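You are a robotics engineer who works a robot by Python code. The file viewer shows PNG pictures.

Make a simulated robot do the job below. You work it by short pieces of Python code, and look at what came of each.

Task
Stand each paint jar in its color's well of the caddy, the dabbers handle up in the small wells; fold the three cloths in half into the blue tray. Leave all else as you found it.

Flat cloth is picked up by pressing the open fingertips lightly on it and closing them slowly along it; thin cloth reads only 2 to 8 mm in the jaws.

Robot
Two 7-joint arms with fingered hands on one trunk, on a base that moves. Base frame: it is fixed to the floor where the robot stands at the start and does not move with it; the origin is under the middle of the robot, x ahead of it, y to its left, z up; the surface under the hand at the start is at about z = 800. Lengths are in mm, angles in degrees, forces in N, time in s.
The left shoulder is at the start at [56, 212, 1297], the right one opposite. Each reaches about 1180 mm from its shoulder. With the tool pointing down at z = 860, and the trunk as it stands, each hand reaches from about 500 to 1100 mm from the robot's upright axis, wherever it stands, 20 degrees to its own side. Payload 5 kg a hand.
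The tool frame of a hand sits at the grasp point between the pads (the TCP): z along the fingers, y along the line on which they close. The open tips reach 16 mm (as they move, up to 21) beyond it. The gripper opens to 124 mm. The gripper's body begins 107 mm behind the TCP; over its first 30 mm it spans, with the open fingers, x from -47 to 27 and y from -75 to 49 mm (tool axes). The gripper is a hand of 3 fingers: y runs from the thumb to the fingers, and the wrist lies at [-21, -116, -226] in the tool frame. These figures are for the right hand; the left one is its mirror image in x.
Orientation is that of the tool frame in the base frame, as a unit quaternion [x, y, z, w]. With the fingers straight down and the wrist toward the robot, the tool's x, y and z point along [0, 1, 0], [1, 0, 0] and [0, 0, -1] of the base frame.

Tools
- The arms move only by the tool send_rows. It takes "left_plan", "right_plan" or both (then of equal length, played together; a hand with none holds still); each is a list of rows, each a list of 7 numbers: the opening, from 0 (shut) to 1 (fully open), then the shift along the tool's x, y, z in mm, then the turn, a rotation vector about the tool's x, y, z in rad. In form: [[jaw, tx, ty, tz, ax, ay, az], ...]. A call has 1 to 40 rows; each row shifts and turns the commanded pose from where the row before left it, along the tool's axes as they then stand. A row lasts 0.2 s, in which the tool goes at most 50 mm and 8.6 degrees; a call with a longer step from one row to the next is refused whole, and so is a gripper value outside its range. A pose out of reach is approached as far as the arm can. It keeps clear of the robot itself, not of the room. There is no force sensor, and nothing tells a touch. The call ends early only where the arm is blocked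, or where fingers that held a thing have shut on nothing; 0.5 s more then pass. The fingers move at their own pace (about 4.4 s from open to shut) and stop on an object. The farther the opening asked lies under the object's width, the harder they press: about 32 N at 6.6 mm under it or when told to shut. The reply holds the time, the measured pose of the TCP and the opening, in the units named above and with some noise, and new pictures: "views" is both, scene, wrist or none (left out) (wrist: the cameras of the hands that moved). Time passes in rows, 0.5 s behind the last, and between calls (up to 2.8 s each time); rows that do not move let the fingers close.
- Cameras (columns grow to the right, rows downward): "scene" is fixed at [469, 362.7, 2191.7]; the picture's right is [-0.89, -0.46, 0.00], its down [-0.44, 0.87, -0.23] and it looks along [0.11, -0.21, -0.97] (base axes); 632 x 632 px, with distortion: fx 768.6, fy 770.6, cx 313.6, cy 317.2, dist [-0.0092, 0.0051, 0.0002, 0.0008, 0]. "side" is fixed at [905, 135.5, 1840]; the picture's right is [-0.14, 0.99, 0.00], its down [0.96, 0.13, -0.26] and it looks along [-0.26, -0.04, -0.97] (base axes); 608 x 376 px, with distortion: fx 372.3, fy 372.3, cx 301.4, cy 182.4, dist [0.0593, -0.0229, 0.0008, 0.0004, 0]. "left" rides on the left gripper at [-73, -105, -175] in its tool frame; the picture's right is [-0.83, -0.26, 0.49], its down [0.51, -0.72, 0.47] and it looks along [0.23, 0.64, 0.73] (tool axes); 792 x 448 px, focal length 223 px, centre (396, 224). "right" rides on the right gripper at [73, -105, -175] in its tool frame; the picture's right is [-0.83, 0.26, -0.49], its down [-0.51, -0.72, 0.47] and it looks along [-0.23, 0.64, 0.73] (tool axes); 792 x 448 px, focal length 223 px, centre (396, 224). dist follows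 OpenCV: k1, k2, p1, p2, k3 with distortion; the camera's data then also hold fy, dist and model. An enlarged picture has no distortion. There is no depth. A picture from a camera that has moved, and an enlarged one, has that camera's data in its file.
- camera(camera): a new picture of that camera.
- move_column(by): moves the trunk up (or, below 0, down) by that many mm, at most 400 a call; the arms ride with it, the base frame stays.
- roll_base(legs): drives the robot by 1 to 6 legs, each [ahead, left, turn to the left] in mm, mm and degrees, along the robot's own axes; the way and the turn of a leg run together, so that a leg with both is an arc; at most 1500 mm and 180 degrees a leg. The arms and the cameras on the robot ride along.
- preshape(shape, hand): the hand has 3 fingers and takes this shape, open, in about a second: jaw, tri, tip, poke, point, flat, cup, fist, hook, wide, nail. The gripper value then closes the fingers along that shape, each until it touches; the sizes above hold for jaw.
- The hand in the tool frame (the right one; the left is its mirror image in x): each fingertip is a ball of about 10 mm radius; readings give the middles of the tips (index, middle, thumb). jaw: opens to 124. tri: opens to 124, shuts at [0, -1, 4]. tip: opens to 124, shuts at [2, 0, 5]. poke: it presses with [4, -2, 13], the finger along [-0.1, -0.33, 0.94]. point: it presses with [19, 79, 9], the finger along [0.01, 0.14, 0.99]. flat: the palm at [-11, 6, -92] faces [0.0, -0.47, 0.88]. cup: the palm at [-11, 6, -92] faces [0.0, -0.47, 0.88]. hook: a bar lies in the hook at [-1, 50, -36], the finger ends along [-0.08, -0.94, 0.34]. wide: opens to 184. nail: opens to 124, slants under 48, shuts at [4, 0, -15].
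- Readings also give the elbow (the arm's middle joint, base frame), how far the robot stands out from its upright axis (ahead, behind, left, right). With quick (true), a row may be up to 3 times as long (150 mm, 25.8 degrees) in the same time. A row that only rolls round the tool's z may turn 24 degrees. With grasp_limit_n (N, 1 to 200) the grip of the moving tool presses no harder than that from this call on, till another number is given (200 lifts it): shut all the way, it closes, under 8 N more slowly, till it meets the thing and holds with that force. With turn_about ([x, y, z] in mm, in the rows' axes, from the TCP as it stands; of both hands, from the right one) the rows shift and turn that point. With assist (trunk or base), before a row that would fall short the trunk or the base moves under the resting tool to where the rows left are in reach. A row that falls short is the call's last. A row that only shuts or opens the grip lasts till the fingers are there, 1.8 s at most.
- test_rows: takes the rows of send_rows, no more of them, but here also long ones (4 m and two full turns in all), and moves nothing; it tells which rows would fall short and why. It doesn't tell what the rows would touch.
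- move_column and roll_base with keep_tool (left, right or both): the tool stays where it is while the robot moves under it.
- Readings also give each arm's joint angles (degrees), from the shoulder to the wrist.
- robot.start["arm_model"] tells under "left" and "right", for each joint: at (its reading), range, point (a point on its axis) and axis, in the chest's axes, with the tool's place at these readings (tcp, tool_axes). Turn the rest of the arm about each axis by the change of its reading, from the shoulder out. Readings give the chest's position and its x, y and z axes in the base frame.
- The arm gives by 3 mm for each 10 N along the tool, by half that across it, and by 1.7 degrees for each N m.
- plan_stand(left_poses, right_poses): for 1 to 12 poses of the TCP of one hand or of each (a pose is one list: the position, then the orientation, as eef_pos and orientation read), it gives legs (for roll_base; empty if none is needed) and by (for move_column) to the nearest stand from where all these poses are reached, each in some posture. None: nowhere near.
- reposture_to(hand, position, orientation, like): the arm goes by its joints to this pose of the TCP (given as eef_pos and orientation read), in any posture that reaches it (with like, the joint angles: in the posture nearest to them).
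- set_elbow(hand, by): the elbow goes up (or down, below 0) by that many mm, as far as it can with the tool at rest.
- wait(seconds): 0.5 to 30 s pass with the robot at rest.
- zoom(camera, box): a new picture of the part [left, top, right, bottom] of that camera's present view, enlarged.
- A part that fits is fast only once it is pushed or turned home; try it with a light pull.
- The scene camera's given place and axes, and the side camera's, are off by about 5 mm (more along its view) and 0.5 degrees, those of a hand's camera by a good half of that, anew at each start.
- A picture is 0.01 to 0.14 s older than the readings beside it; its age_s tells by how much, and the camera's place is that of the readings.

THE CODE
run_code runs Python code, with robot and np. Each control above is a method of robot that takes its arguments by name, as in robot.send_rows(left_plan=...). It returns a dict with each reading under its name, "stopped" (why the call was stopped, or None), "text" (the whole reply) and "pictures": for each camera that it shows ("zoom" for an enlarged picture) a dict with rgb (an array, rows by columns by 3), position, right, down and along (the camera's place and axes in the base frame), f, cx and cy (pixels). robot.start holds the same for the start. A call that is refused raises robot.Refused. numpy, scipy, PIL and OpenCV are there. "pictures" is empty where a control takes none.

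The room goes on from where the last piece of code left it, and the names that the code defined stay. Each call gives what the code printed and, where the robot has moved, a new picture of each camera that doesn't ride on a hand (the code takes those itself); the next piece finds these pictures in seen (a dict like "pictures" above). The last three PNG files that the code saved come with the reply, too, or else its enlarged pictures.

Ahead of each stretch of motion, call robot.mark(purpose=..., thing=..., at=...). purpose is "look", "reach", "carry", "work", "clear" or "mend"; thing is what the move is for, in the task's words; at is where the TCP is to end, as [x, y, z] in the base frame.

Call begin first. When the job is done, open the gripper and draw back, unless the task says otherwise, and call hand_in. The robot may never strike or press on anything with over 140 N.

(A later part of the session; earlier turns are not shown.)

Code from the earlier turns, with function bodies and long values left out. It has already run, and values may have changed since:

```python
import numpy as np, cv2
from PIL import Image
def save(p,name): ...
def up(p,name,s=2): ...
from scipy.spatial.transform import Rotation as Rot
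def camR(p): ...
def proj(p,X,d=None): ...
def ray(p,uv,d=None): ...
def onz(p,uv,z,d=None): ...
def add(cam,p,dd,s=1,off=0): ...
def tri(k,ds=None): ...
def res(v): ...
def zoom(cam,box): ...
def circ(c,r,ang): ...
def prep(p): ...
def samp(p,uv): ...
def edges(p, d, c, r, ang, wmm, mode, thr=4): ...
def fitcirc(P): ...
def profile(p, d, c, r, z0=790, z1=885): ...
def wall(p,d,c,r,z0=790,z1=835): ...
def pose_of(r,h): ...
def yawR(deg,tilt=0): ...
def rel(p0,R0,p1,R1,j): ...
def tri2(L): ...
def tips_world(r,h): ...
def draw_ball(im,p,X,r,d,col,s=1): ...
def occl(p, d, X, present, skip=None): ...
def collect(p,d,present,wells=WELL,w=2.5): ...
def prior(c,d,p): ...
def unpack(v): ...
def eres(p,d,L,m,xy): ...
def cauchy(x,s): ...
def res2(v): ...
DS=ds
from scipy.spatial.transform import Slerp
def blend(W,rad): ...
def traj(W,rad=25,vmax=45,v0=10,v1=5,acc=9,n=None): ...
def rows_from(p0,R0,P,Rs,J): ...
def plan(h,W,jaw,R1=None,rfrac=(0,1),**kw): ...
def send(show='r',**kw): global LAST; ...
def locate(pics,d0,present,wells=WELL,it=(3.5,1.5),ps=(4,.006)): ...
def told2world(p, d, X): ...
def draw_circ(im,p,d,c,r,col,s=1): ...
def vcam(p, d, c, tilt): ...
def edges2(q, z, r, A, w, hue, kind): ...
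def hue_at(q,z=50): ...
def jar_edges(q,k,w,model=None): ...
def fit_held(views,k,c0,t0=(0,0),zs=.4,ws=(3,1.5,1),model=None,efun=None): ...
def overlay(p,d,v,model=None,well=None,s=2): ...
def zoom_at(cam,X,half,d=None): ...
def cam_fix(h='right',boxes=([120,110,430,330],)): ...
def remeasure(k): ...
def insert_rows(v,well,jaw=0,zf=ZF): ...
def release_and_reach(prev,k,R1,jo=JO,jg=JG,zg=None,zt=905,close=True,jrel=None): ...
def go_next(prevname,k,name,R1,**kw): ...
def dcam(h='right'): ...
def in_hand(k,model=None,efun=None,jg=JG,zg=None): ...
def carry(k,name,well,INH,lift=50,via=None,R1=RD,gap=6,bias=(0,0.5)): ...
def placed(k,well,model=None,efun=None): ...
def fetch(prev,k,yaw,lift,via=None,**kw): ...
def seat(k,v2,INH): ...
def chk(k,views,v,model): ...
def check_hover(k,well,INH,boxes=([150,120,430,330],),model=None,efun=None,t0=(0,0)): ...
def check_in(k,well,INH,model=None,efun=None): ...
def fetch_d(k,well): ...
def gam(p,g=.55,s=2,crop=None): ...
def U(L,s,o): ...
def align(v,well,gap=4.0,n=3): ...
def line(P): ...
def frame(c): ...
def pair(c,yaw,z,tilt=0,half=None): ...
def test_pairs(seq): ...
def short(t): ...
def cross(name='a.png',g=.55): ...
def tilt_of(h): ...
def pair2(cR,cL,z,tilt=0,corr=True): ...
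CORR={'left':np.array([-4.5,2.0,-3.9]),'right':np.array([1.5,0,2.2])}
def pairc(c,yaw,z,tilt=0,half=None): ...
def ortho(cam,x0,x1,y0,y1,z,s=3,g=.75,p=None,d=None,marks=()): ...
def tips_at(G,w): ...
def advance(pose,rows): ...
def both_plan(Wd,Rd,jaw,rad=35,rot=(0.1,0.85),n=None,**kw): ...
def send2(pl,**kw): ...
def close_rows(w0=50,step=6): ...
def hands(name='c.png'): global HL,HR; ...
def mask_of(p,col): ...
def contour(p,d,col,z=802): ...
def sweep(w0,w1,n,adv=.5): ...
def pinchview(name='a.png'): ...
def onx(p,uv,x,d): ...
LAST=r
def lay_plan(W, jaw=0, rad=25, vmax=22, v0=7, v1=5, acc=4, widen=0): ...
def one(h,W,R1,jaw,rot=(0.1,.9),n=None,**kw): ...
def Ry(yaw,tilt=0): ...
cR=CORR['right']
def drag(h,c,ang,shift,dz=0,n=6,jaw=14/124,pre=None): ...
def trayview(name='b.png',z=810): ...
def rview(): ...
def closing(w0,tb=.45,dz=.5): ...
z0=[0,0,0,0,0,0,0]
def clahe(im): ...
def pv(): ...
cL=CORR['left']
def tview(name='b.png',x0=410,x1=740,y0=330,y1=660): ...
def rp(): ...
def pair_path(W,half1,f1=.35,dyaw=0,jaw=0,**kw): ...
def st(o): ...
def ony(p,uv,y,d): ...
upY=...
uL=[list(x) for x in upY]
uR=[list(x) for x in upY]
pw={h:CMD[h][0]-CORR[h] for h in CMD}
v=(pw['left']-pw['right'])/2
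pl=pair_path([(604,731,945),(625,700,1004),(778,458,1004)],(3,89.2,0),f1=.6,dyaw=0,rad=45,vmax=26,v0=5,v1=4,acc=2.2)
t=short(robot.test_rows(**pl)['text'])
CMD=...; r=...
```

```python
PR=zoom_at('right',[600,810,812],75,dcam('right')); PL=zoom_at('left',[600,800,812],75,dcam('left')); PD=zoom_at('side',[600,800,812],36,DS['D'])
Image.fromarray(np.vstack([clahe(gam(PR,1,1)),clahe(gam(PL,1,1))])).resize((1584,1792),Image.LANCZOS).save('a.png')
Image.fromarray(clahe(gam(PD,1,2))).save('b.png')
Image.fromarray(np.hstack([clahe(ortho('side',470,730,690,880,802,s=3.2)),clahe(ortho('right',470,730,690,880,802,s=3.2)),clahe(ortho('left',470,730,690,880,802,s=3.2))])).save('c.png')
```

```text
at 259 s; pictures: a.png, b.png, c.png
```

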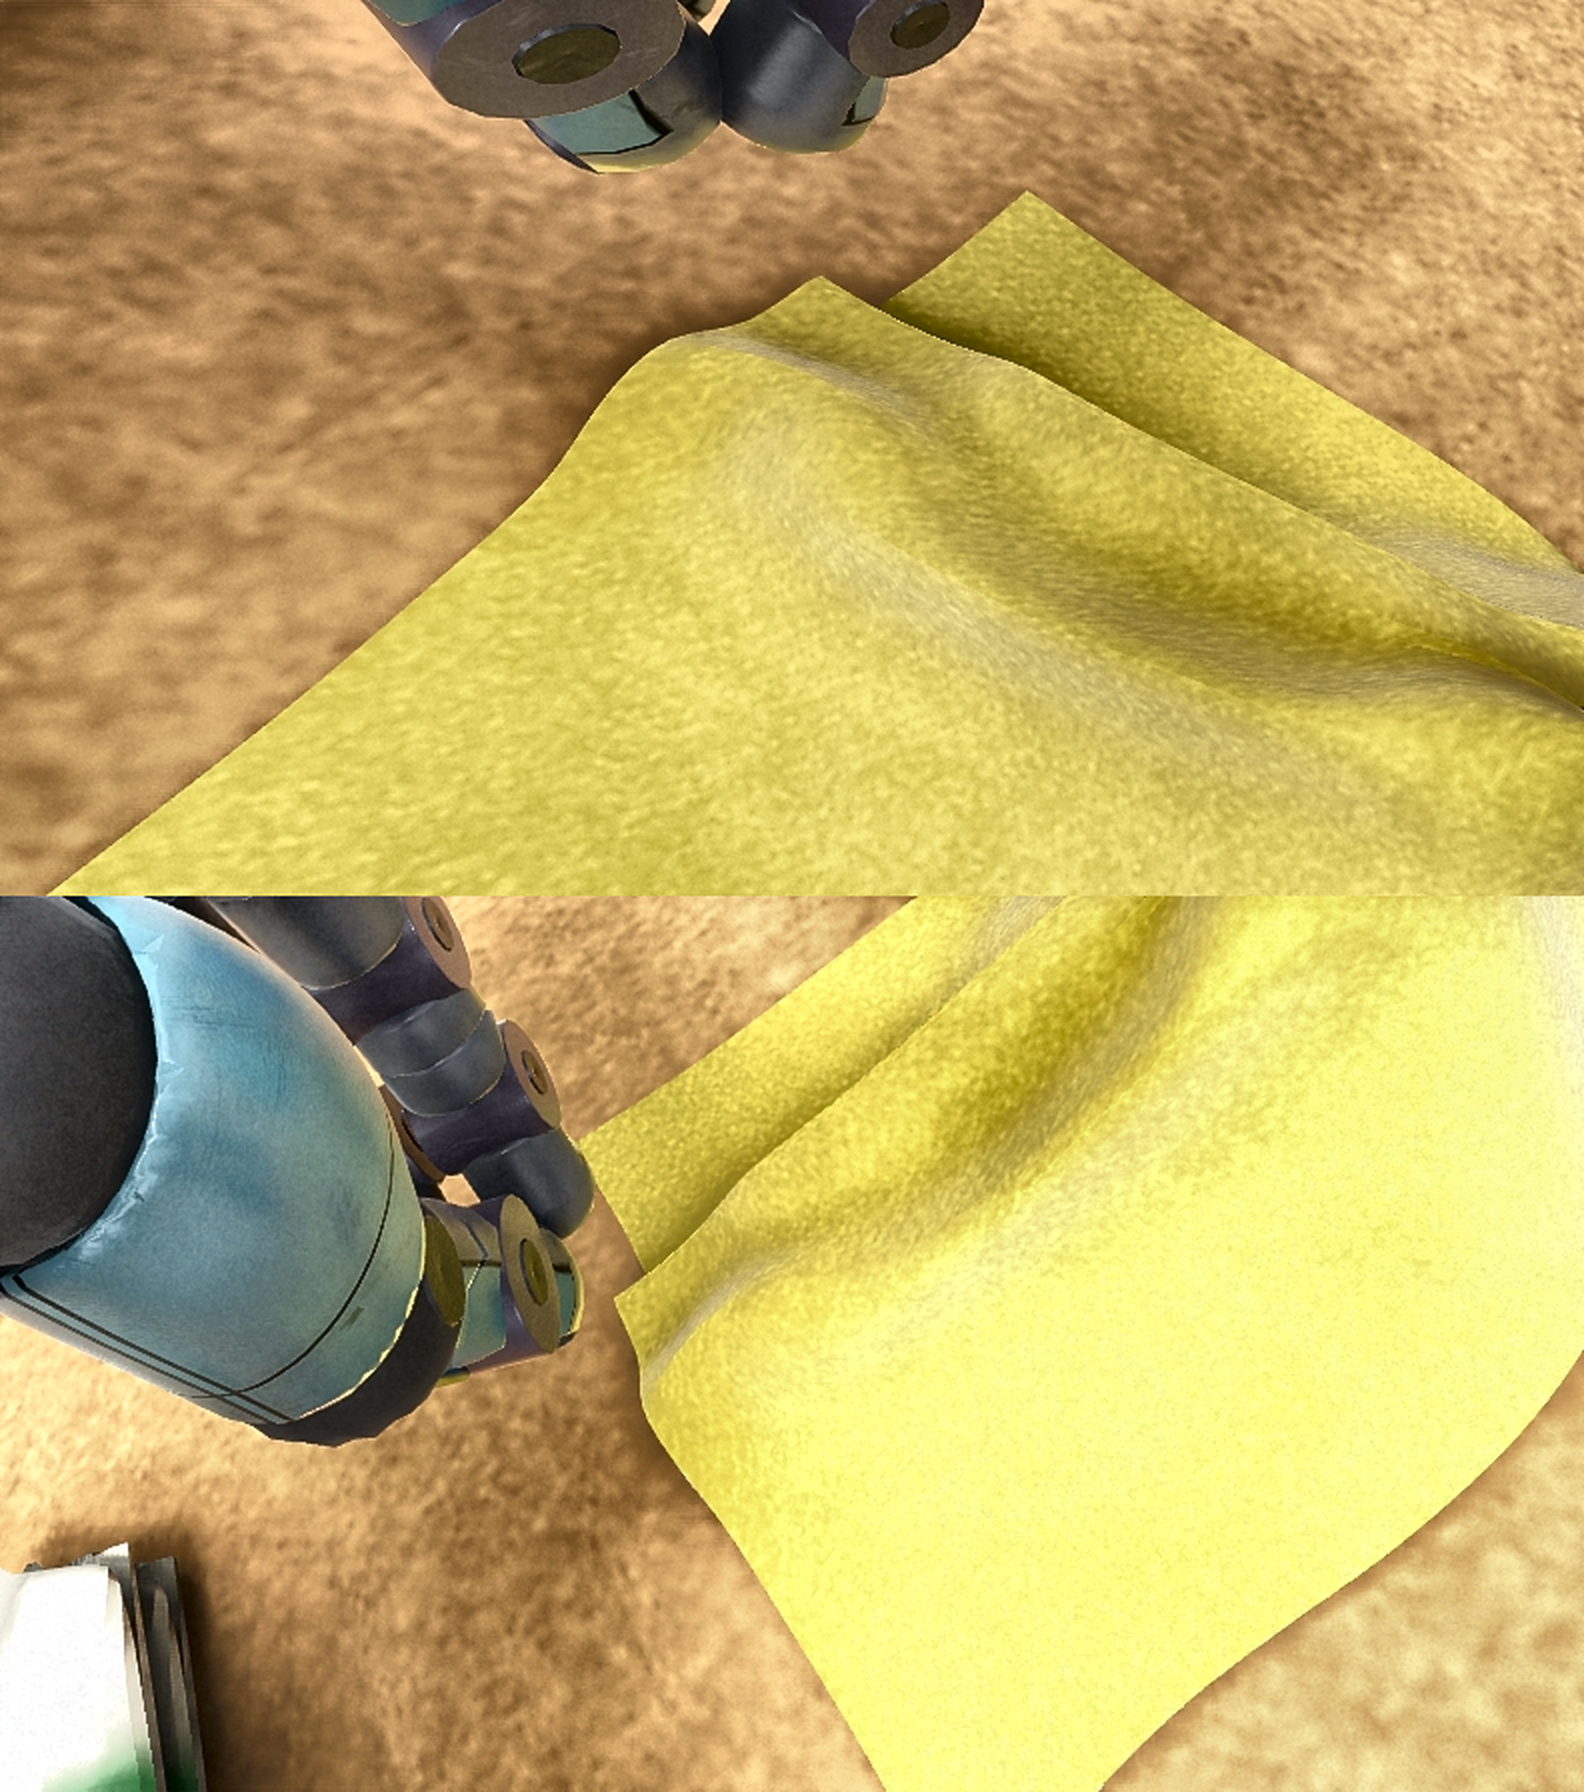

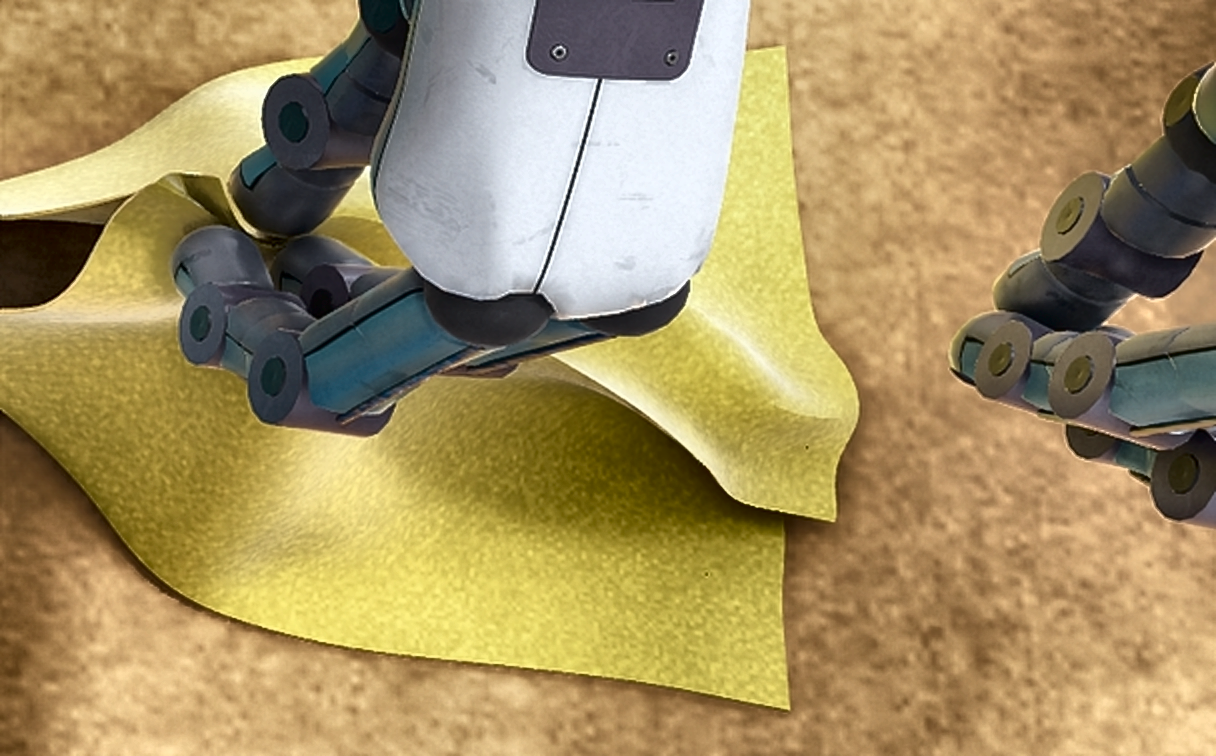

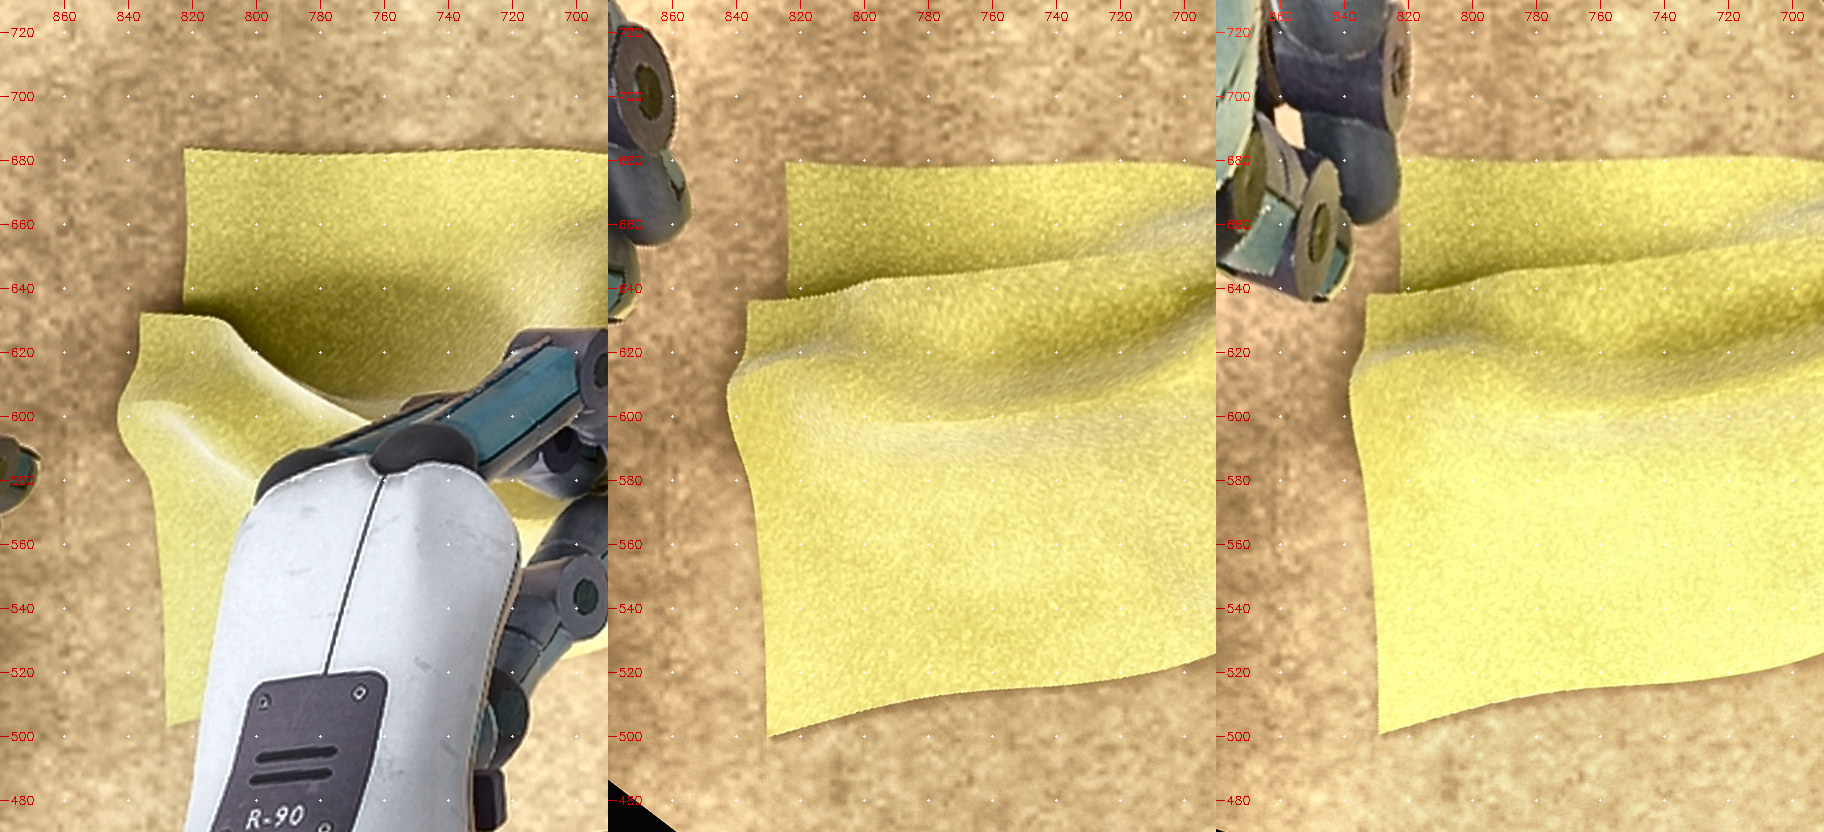

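```python
def dense(c,n=300):
    c=np.array(c,float)/2; tt=np.linspace(0,len(c)-1,n); return np.c_[np.interp(tt,range(len(c)),c[:,0]),np.interp(tt,range(len(c)),c[:,1])]
lipR=[(821,276),(880,309),(950,341),(1020,365),(1100,409),(1200,459),(1300,507),(1400,556),(1500,606),(1580,630)]
lipD=dense([(835,521),(790,515),(750,506),(725,492),(700,460),(660,424),(620,396),(580,372),(553,357)])
lipL=dense([(614,1298-896),(660,1262-896),(710,1218-896),(750,1167-896),(820,1108-896),(900,1040-896),(960,985-896),(1060,900-896)])
for u in lipR:
    u=np.array(u)/2
    b=min((tri2([(PR,dcam('right'),u),(PD,DS['D'],v)]) for v in lipD),key=lambda t:t[1]); print(b[0].round(1),round(b[1],2))
print('end',tri2([(PR,dcam('right'),np.array([821,276])/2),(PD,DS['D'],np.array([835,521])/2),(PL,dcam('left'),np.array([614,402])/2)]))
print('FL',tri2([(PR,dcam('right'),np.array([1026,191])/2),(PD,DS['D'],np.array([790,710])/2)]))
edR=[(760,314),(720,328),(670,340),(630,368),(590,418),(530,497),(400,600),(200,775)]
edD=dense([(835,521),(835,470),(846,442),(858,412),(855,385),(838,358),(820,330),(808,280),(797,180),(785,46)])
for u in edR:
    u=np.array(u)/2
    b=min((tri2([(PR,dcam('right'),u),(PD,DS['D'],v)]) for v in edD),key=lambda t:t[1]); print('edge',b[0].round(1),round(b[1],2))
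```

```text
[633.3 832.9 807.1] 0.47
[633.7 821.2 808.2] 0.02
[633.6 806.5 812.4] 0.02
[630.9 790.4 824.3] 0.01
[624.5 770.7 838.2] 0.01
[619.8 749.4 850.8] 0.02
[616.6 729.9 861.1] 0.03
[616.6 715.7 872.3] 5.55
[616.6 702.6 884.5] 11.86
[617.4 693.2 895.3] 15.42
end (array([633.5 , 831.38, 809.01]), np.float64(1.3957770264946439))
FL (array([682.39, 826.41, 796.69]), np.float64(0.4337632747863988))
edge [609.6 822.8 831.3] 0.0
edge [623.2 846.8 786.2] 0.01
edge [623.1 859.1 768.2] 0.26
edge [604.1 846.  795. ] 0.0
edge [590.1 839.1 802.8] 0.02
edge [576.2 837.8 795.6] 0.01
edge [554.9 840.8 787.3] 0.03
edge [522.  835.2 792.5] 0.02
at 259 s; pictures: none, as the robot has not moved
```

```python
e=CMD['left']; RL=Ry(-10)
P,uu=traj([e[0],np.array([610,812,868.])+cL,np.array([616,788,858.])+cL,np.array([616,788,822.])+cL],rad=16,v0=5,v1=3,acc=3,vmax=13,n=11)
sl=Slerp([0,1],Rot.concatenate([e[1],RL])); rows=rows_from(*e,P,[sl(float(min(1,u*1.5))) for u in uu],[39/124]*len(P))
t=short(robot.test_rows(left_plan=rows)['text']); print(len(rows),t)
if t=='every row is in reach':
    robot.mark(purpose='mend',thing='yellow cloth',at=[611.5,790,818])
    r=send2({'left_plan':rows},views='none')
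    if r['stopped']: CMD={h:pose_of(LAST,h) for h in CMD}
def lp():
    c=pose_of(LAST,'left')[0]+[4,0,-5]
    PR=zoom_at('right',c,60,dcam('right')); PL=zoom_at('left',c+[0,-12,0],55,dcam('left')); PD=zoom_at('side',c,31.5,DS['D'])
    Image.fromarray(np.vstack([clahe(gam(PR,1,1)),clahe(gam(PL,1,1))])).resize((1188,1344),Image.LANCZOS).save('a.png')
    Image.fromarray(clahe(gam(PD,1,2))).save('c.png'); Image.fromarray(clahe(ortho('side',470,730,590,880,802,s=3))).save('b.png')
lp()
```

```text
11 every row is in reach
left t 261.1 [612.3, 790.4, 817.6] [0.766, 0.643, -0.001, 0.0] w 39.3 [[-8.1, 29.3, 5.4], [16.8, 29.2, 4.4], [0.2, -30.9, 2.7]] elb [143.0, 1089.0, 1082.0] stopped: None
   left measured - commanded [ 0.8  0.4 -0.5] turn [ 0.07 -0.09 -0.02]
at 261 s; pictures: scene, side, a.png, c.png, b.png
```

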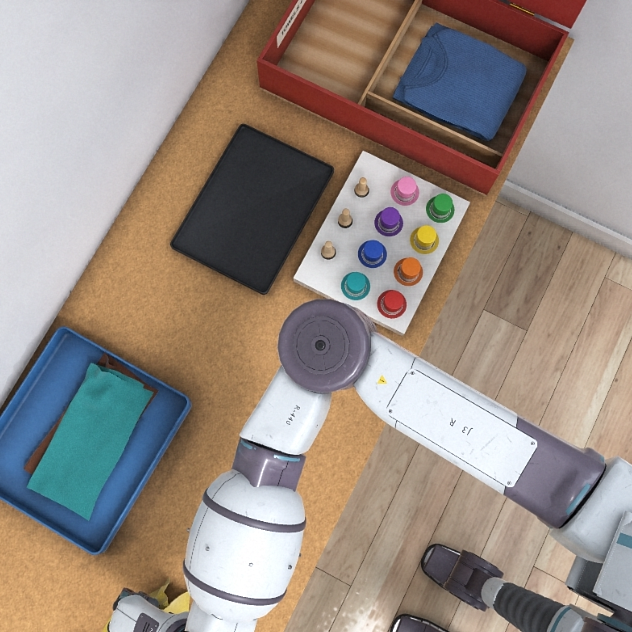

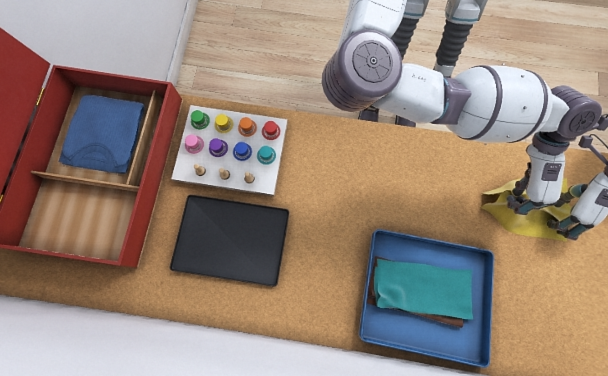

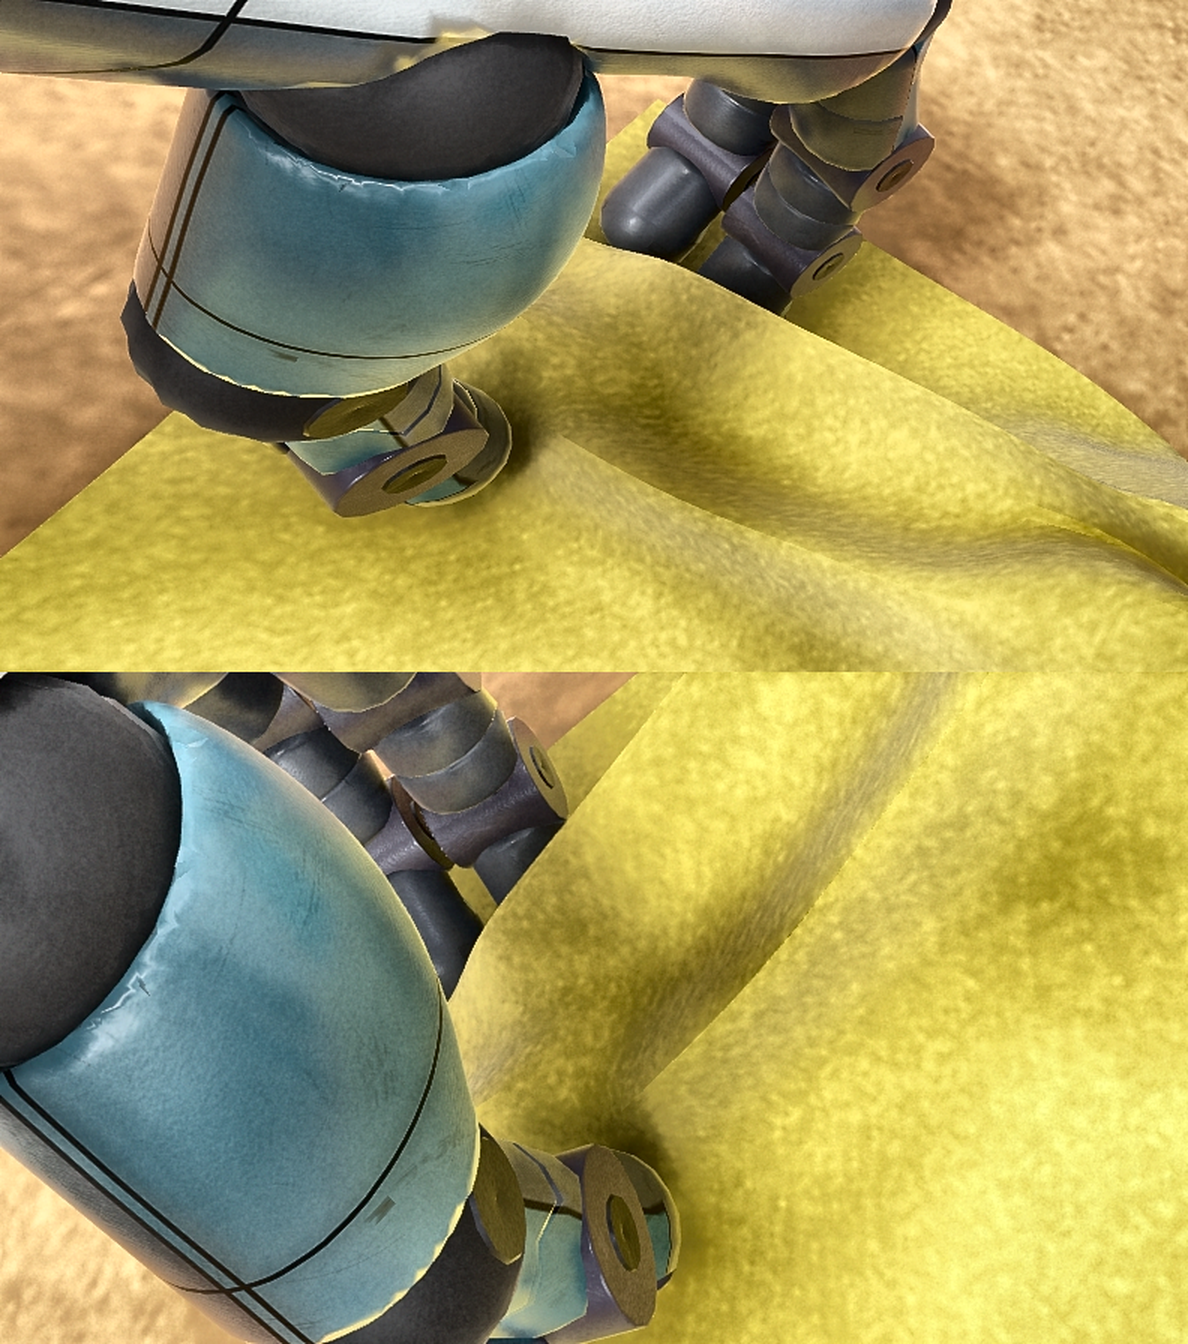

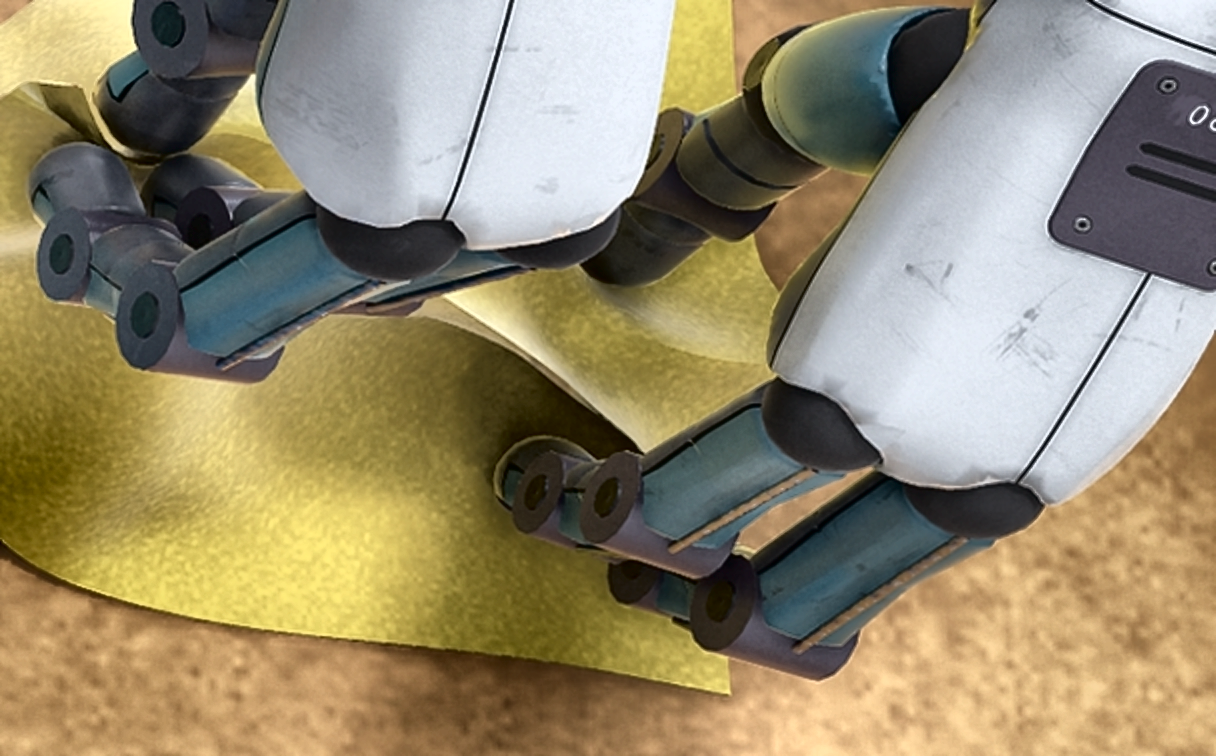

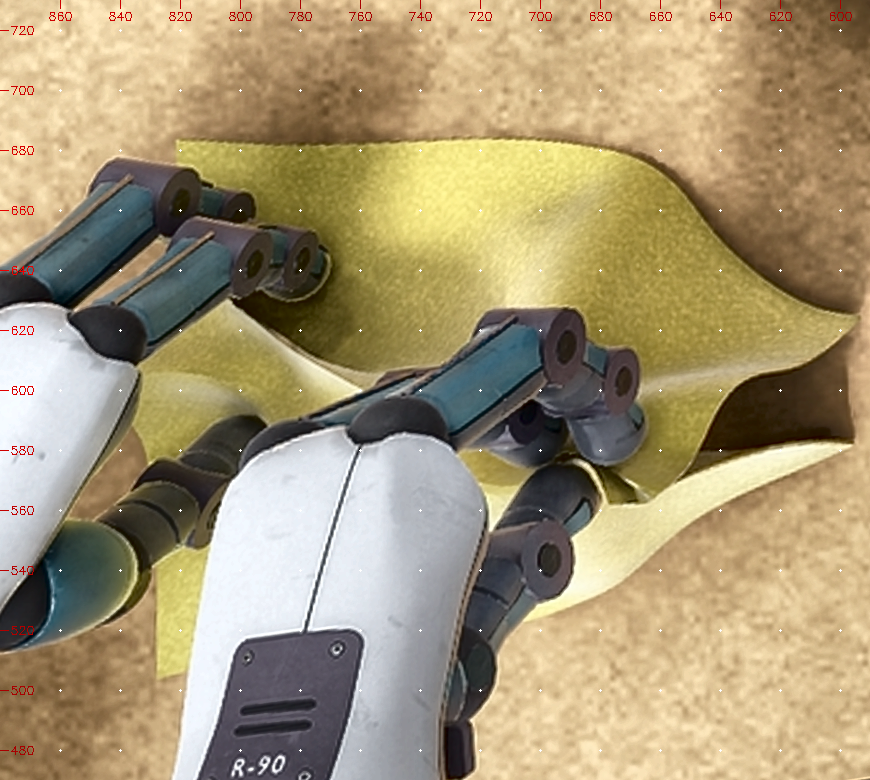

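```python
robot.mark(purpose='mend',thing='yellow cloth',at=[611.5,790,818])
r=send2({'left_plan':close_rows(39,6)+[z0]},views='none')
lp()
```

```text
left t 263.1 [612.1, 790.1, 817.9] [0.766, 0.643, -0.001, 0.0] w 16.4 [[-7.7, 11.5, 3.1], [14.7, 15.0, 3.3], [-0.6, -9.9, 0.2]] elb [143.0, 1089.0, 1082.0] stopped: None
   left measured - commanded [ 0.6  0.1 -0.2] turn [ 0.07 -0.09 -0.02]
at 263 s; pictures: scene, side, a.png, c.png, b.png
```

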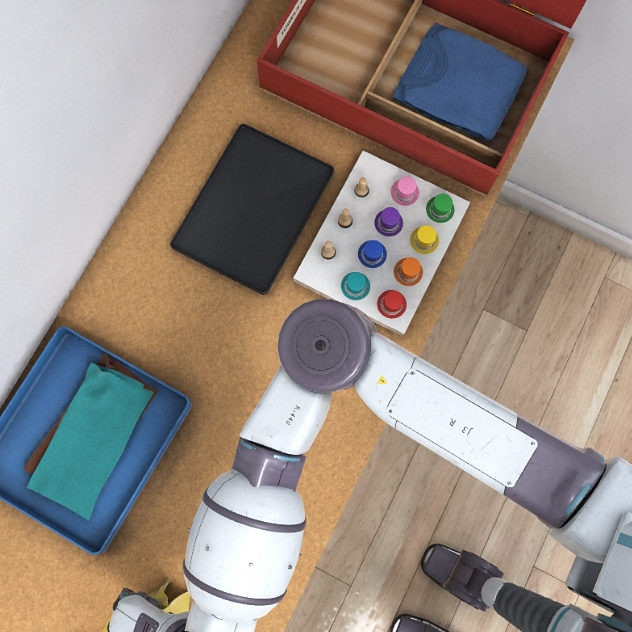

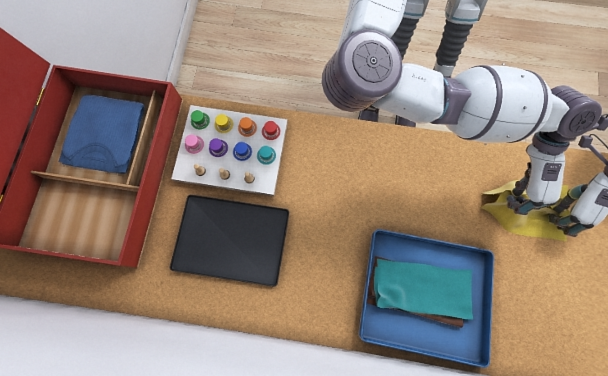

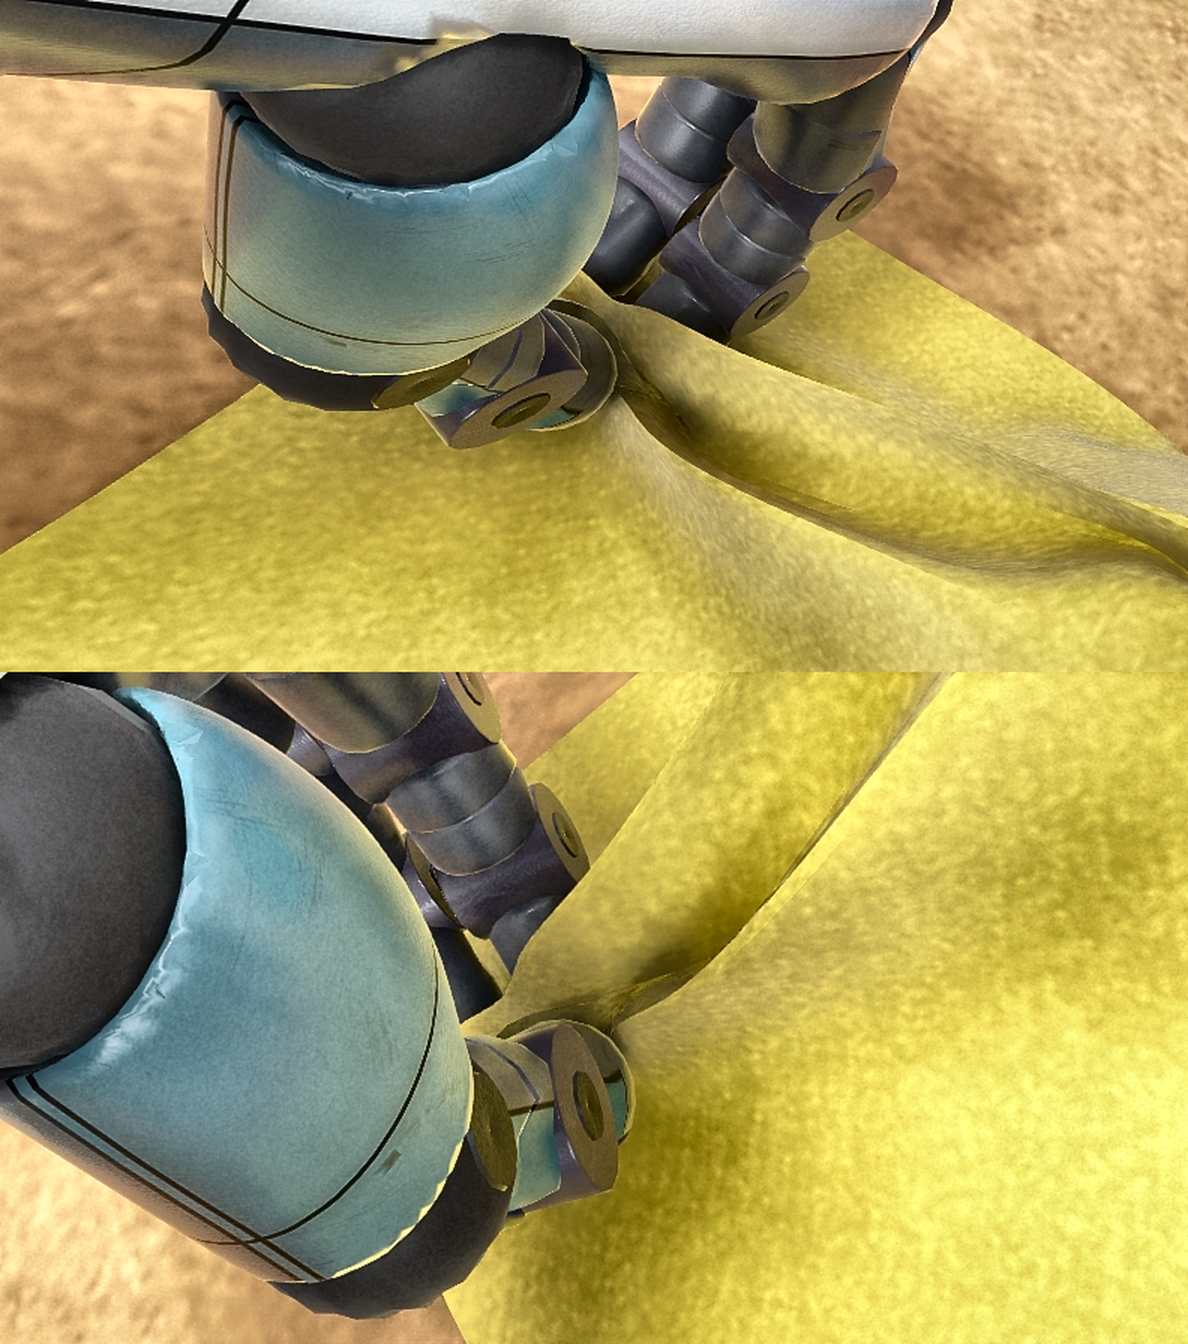

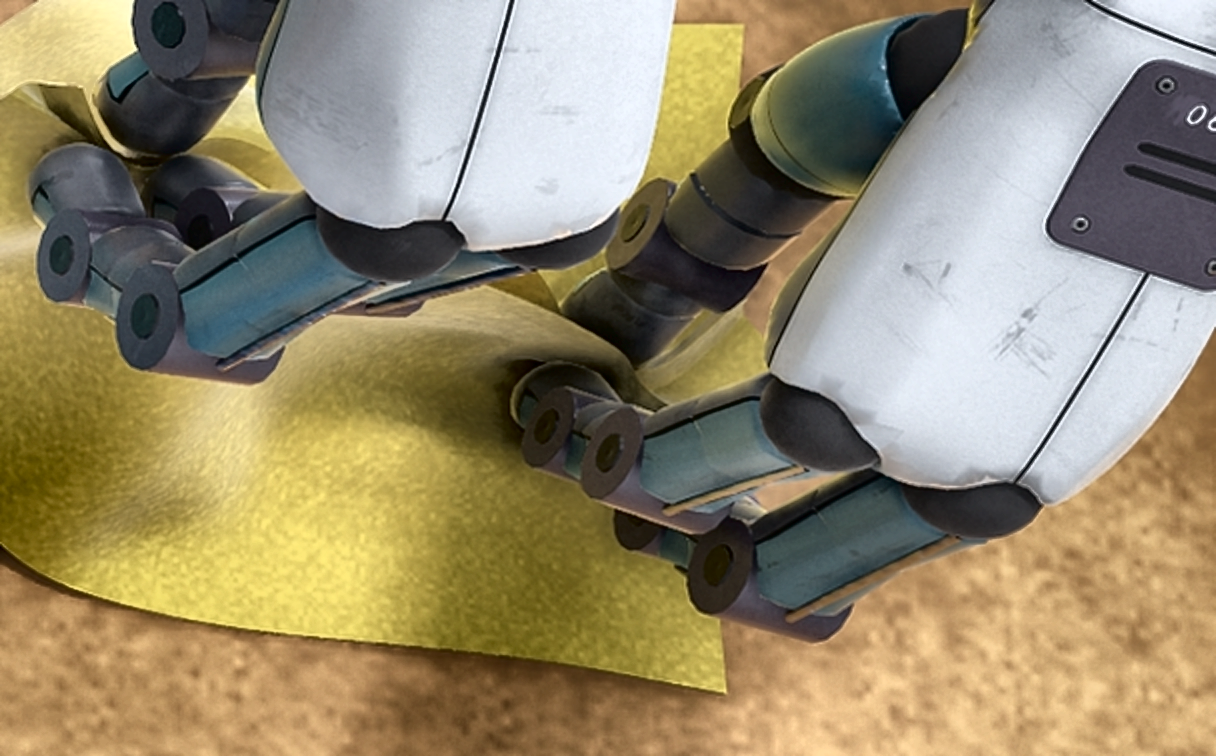

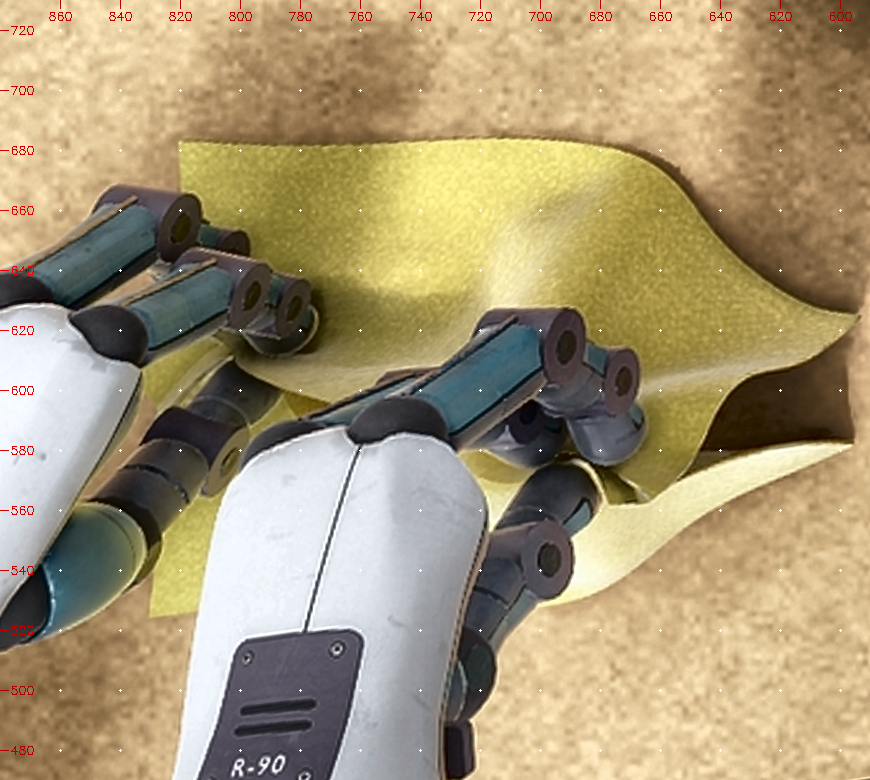

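```python
e=CMD['left']; wR=CMD['right'][0]-cR; wL=e[0]-cL; v0=wL-wR; L0=np.linalg.norm(v0); v1=np.array([3,169,0.]); print(v0,L0)
f=np.array([.02,.06,.13,.22,.33,.45,.58,.71,.83,.93,1]); P=[]
for a in f:
    v=v0*(1-a)+v1*a; P.append(wR+v/np.linalg.norm(v)*(L0*(1-a)+169*a)+cL)
rows=rows_from(*e,P,[e[1]]*len(P),[0]*len(P))
t=short(robot.test_rows(left_plan=rows)['text']); print(t)
if t=='every row is in reach':
    robot.mark(purpose='carry',thing='yellow cloth',at=[float(x) for x in P[-1].round(0)])
    r=send2({'left_plan':rows},views='none')
    if r['stopped']: CMD={h:pose_of(LAST,h) for h in CMD}
    lp(); hands()
```

```text
[ 14.9 146.  -83.6] 168.8992895189319
every row is in reach
left t 265.7 [599.8, 813.1, 901.0] [0.766, 0.643, -0.001, 0.001] w 7.9 [[-8.8, 11.2, 4.3], [15.9, 10.7, 3.8], [-2.0, -9.9, 2.3]] elb [132.8, 1117.1, 1143.1] stopped: None
   left measured - commanded [ 0.2   0.13 -0.7 ] turn [-0.01 -0.16 -0.02]
at 266 s; pictures: scene, side, a.png, b.png, c.png
```

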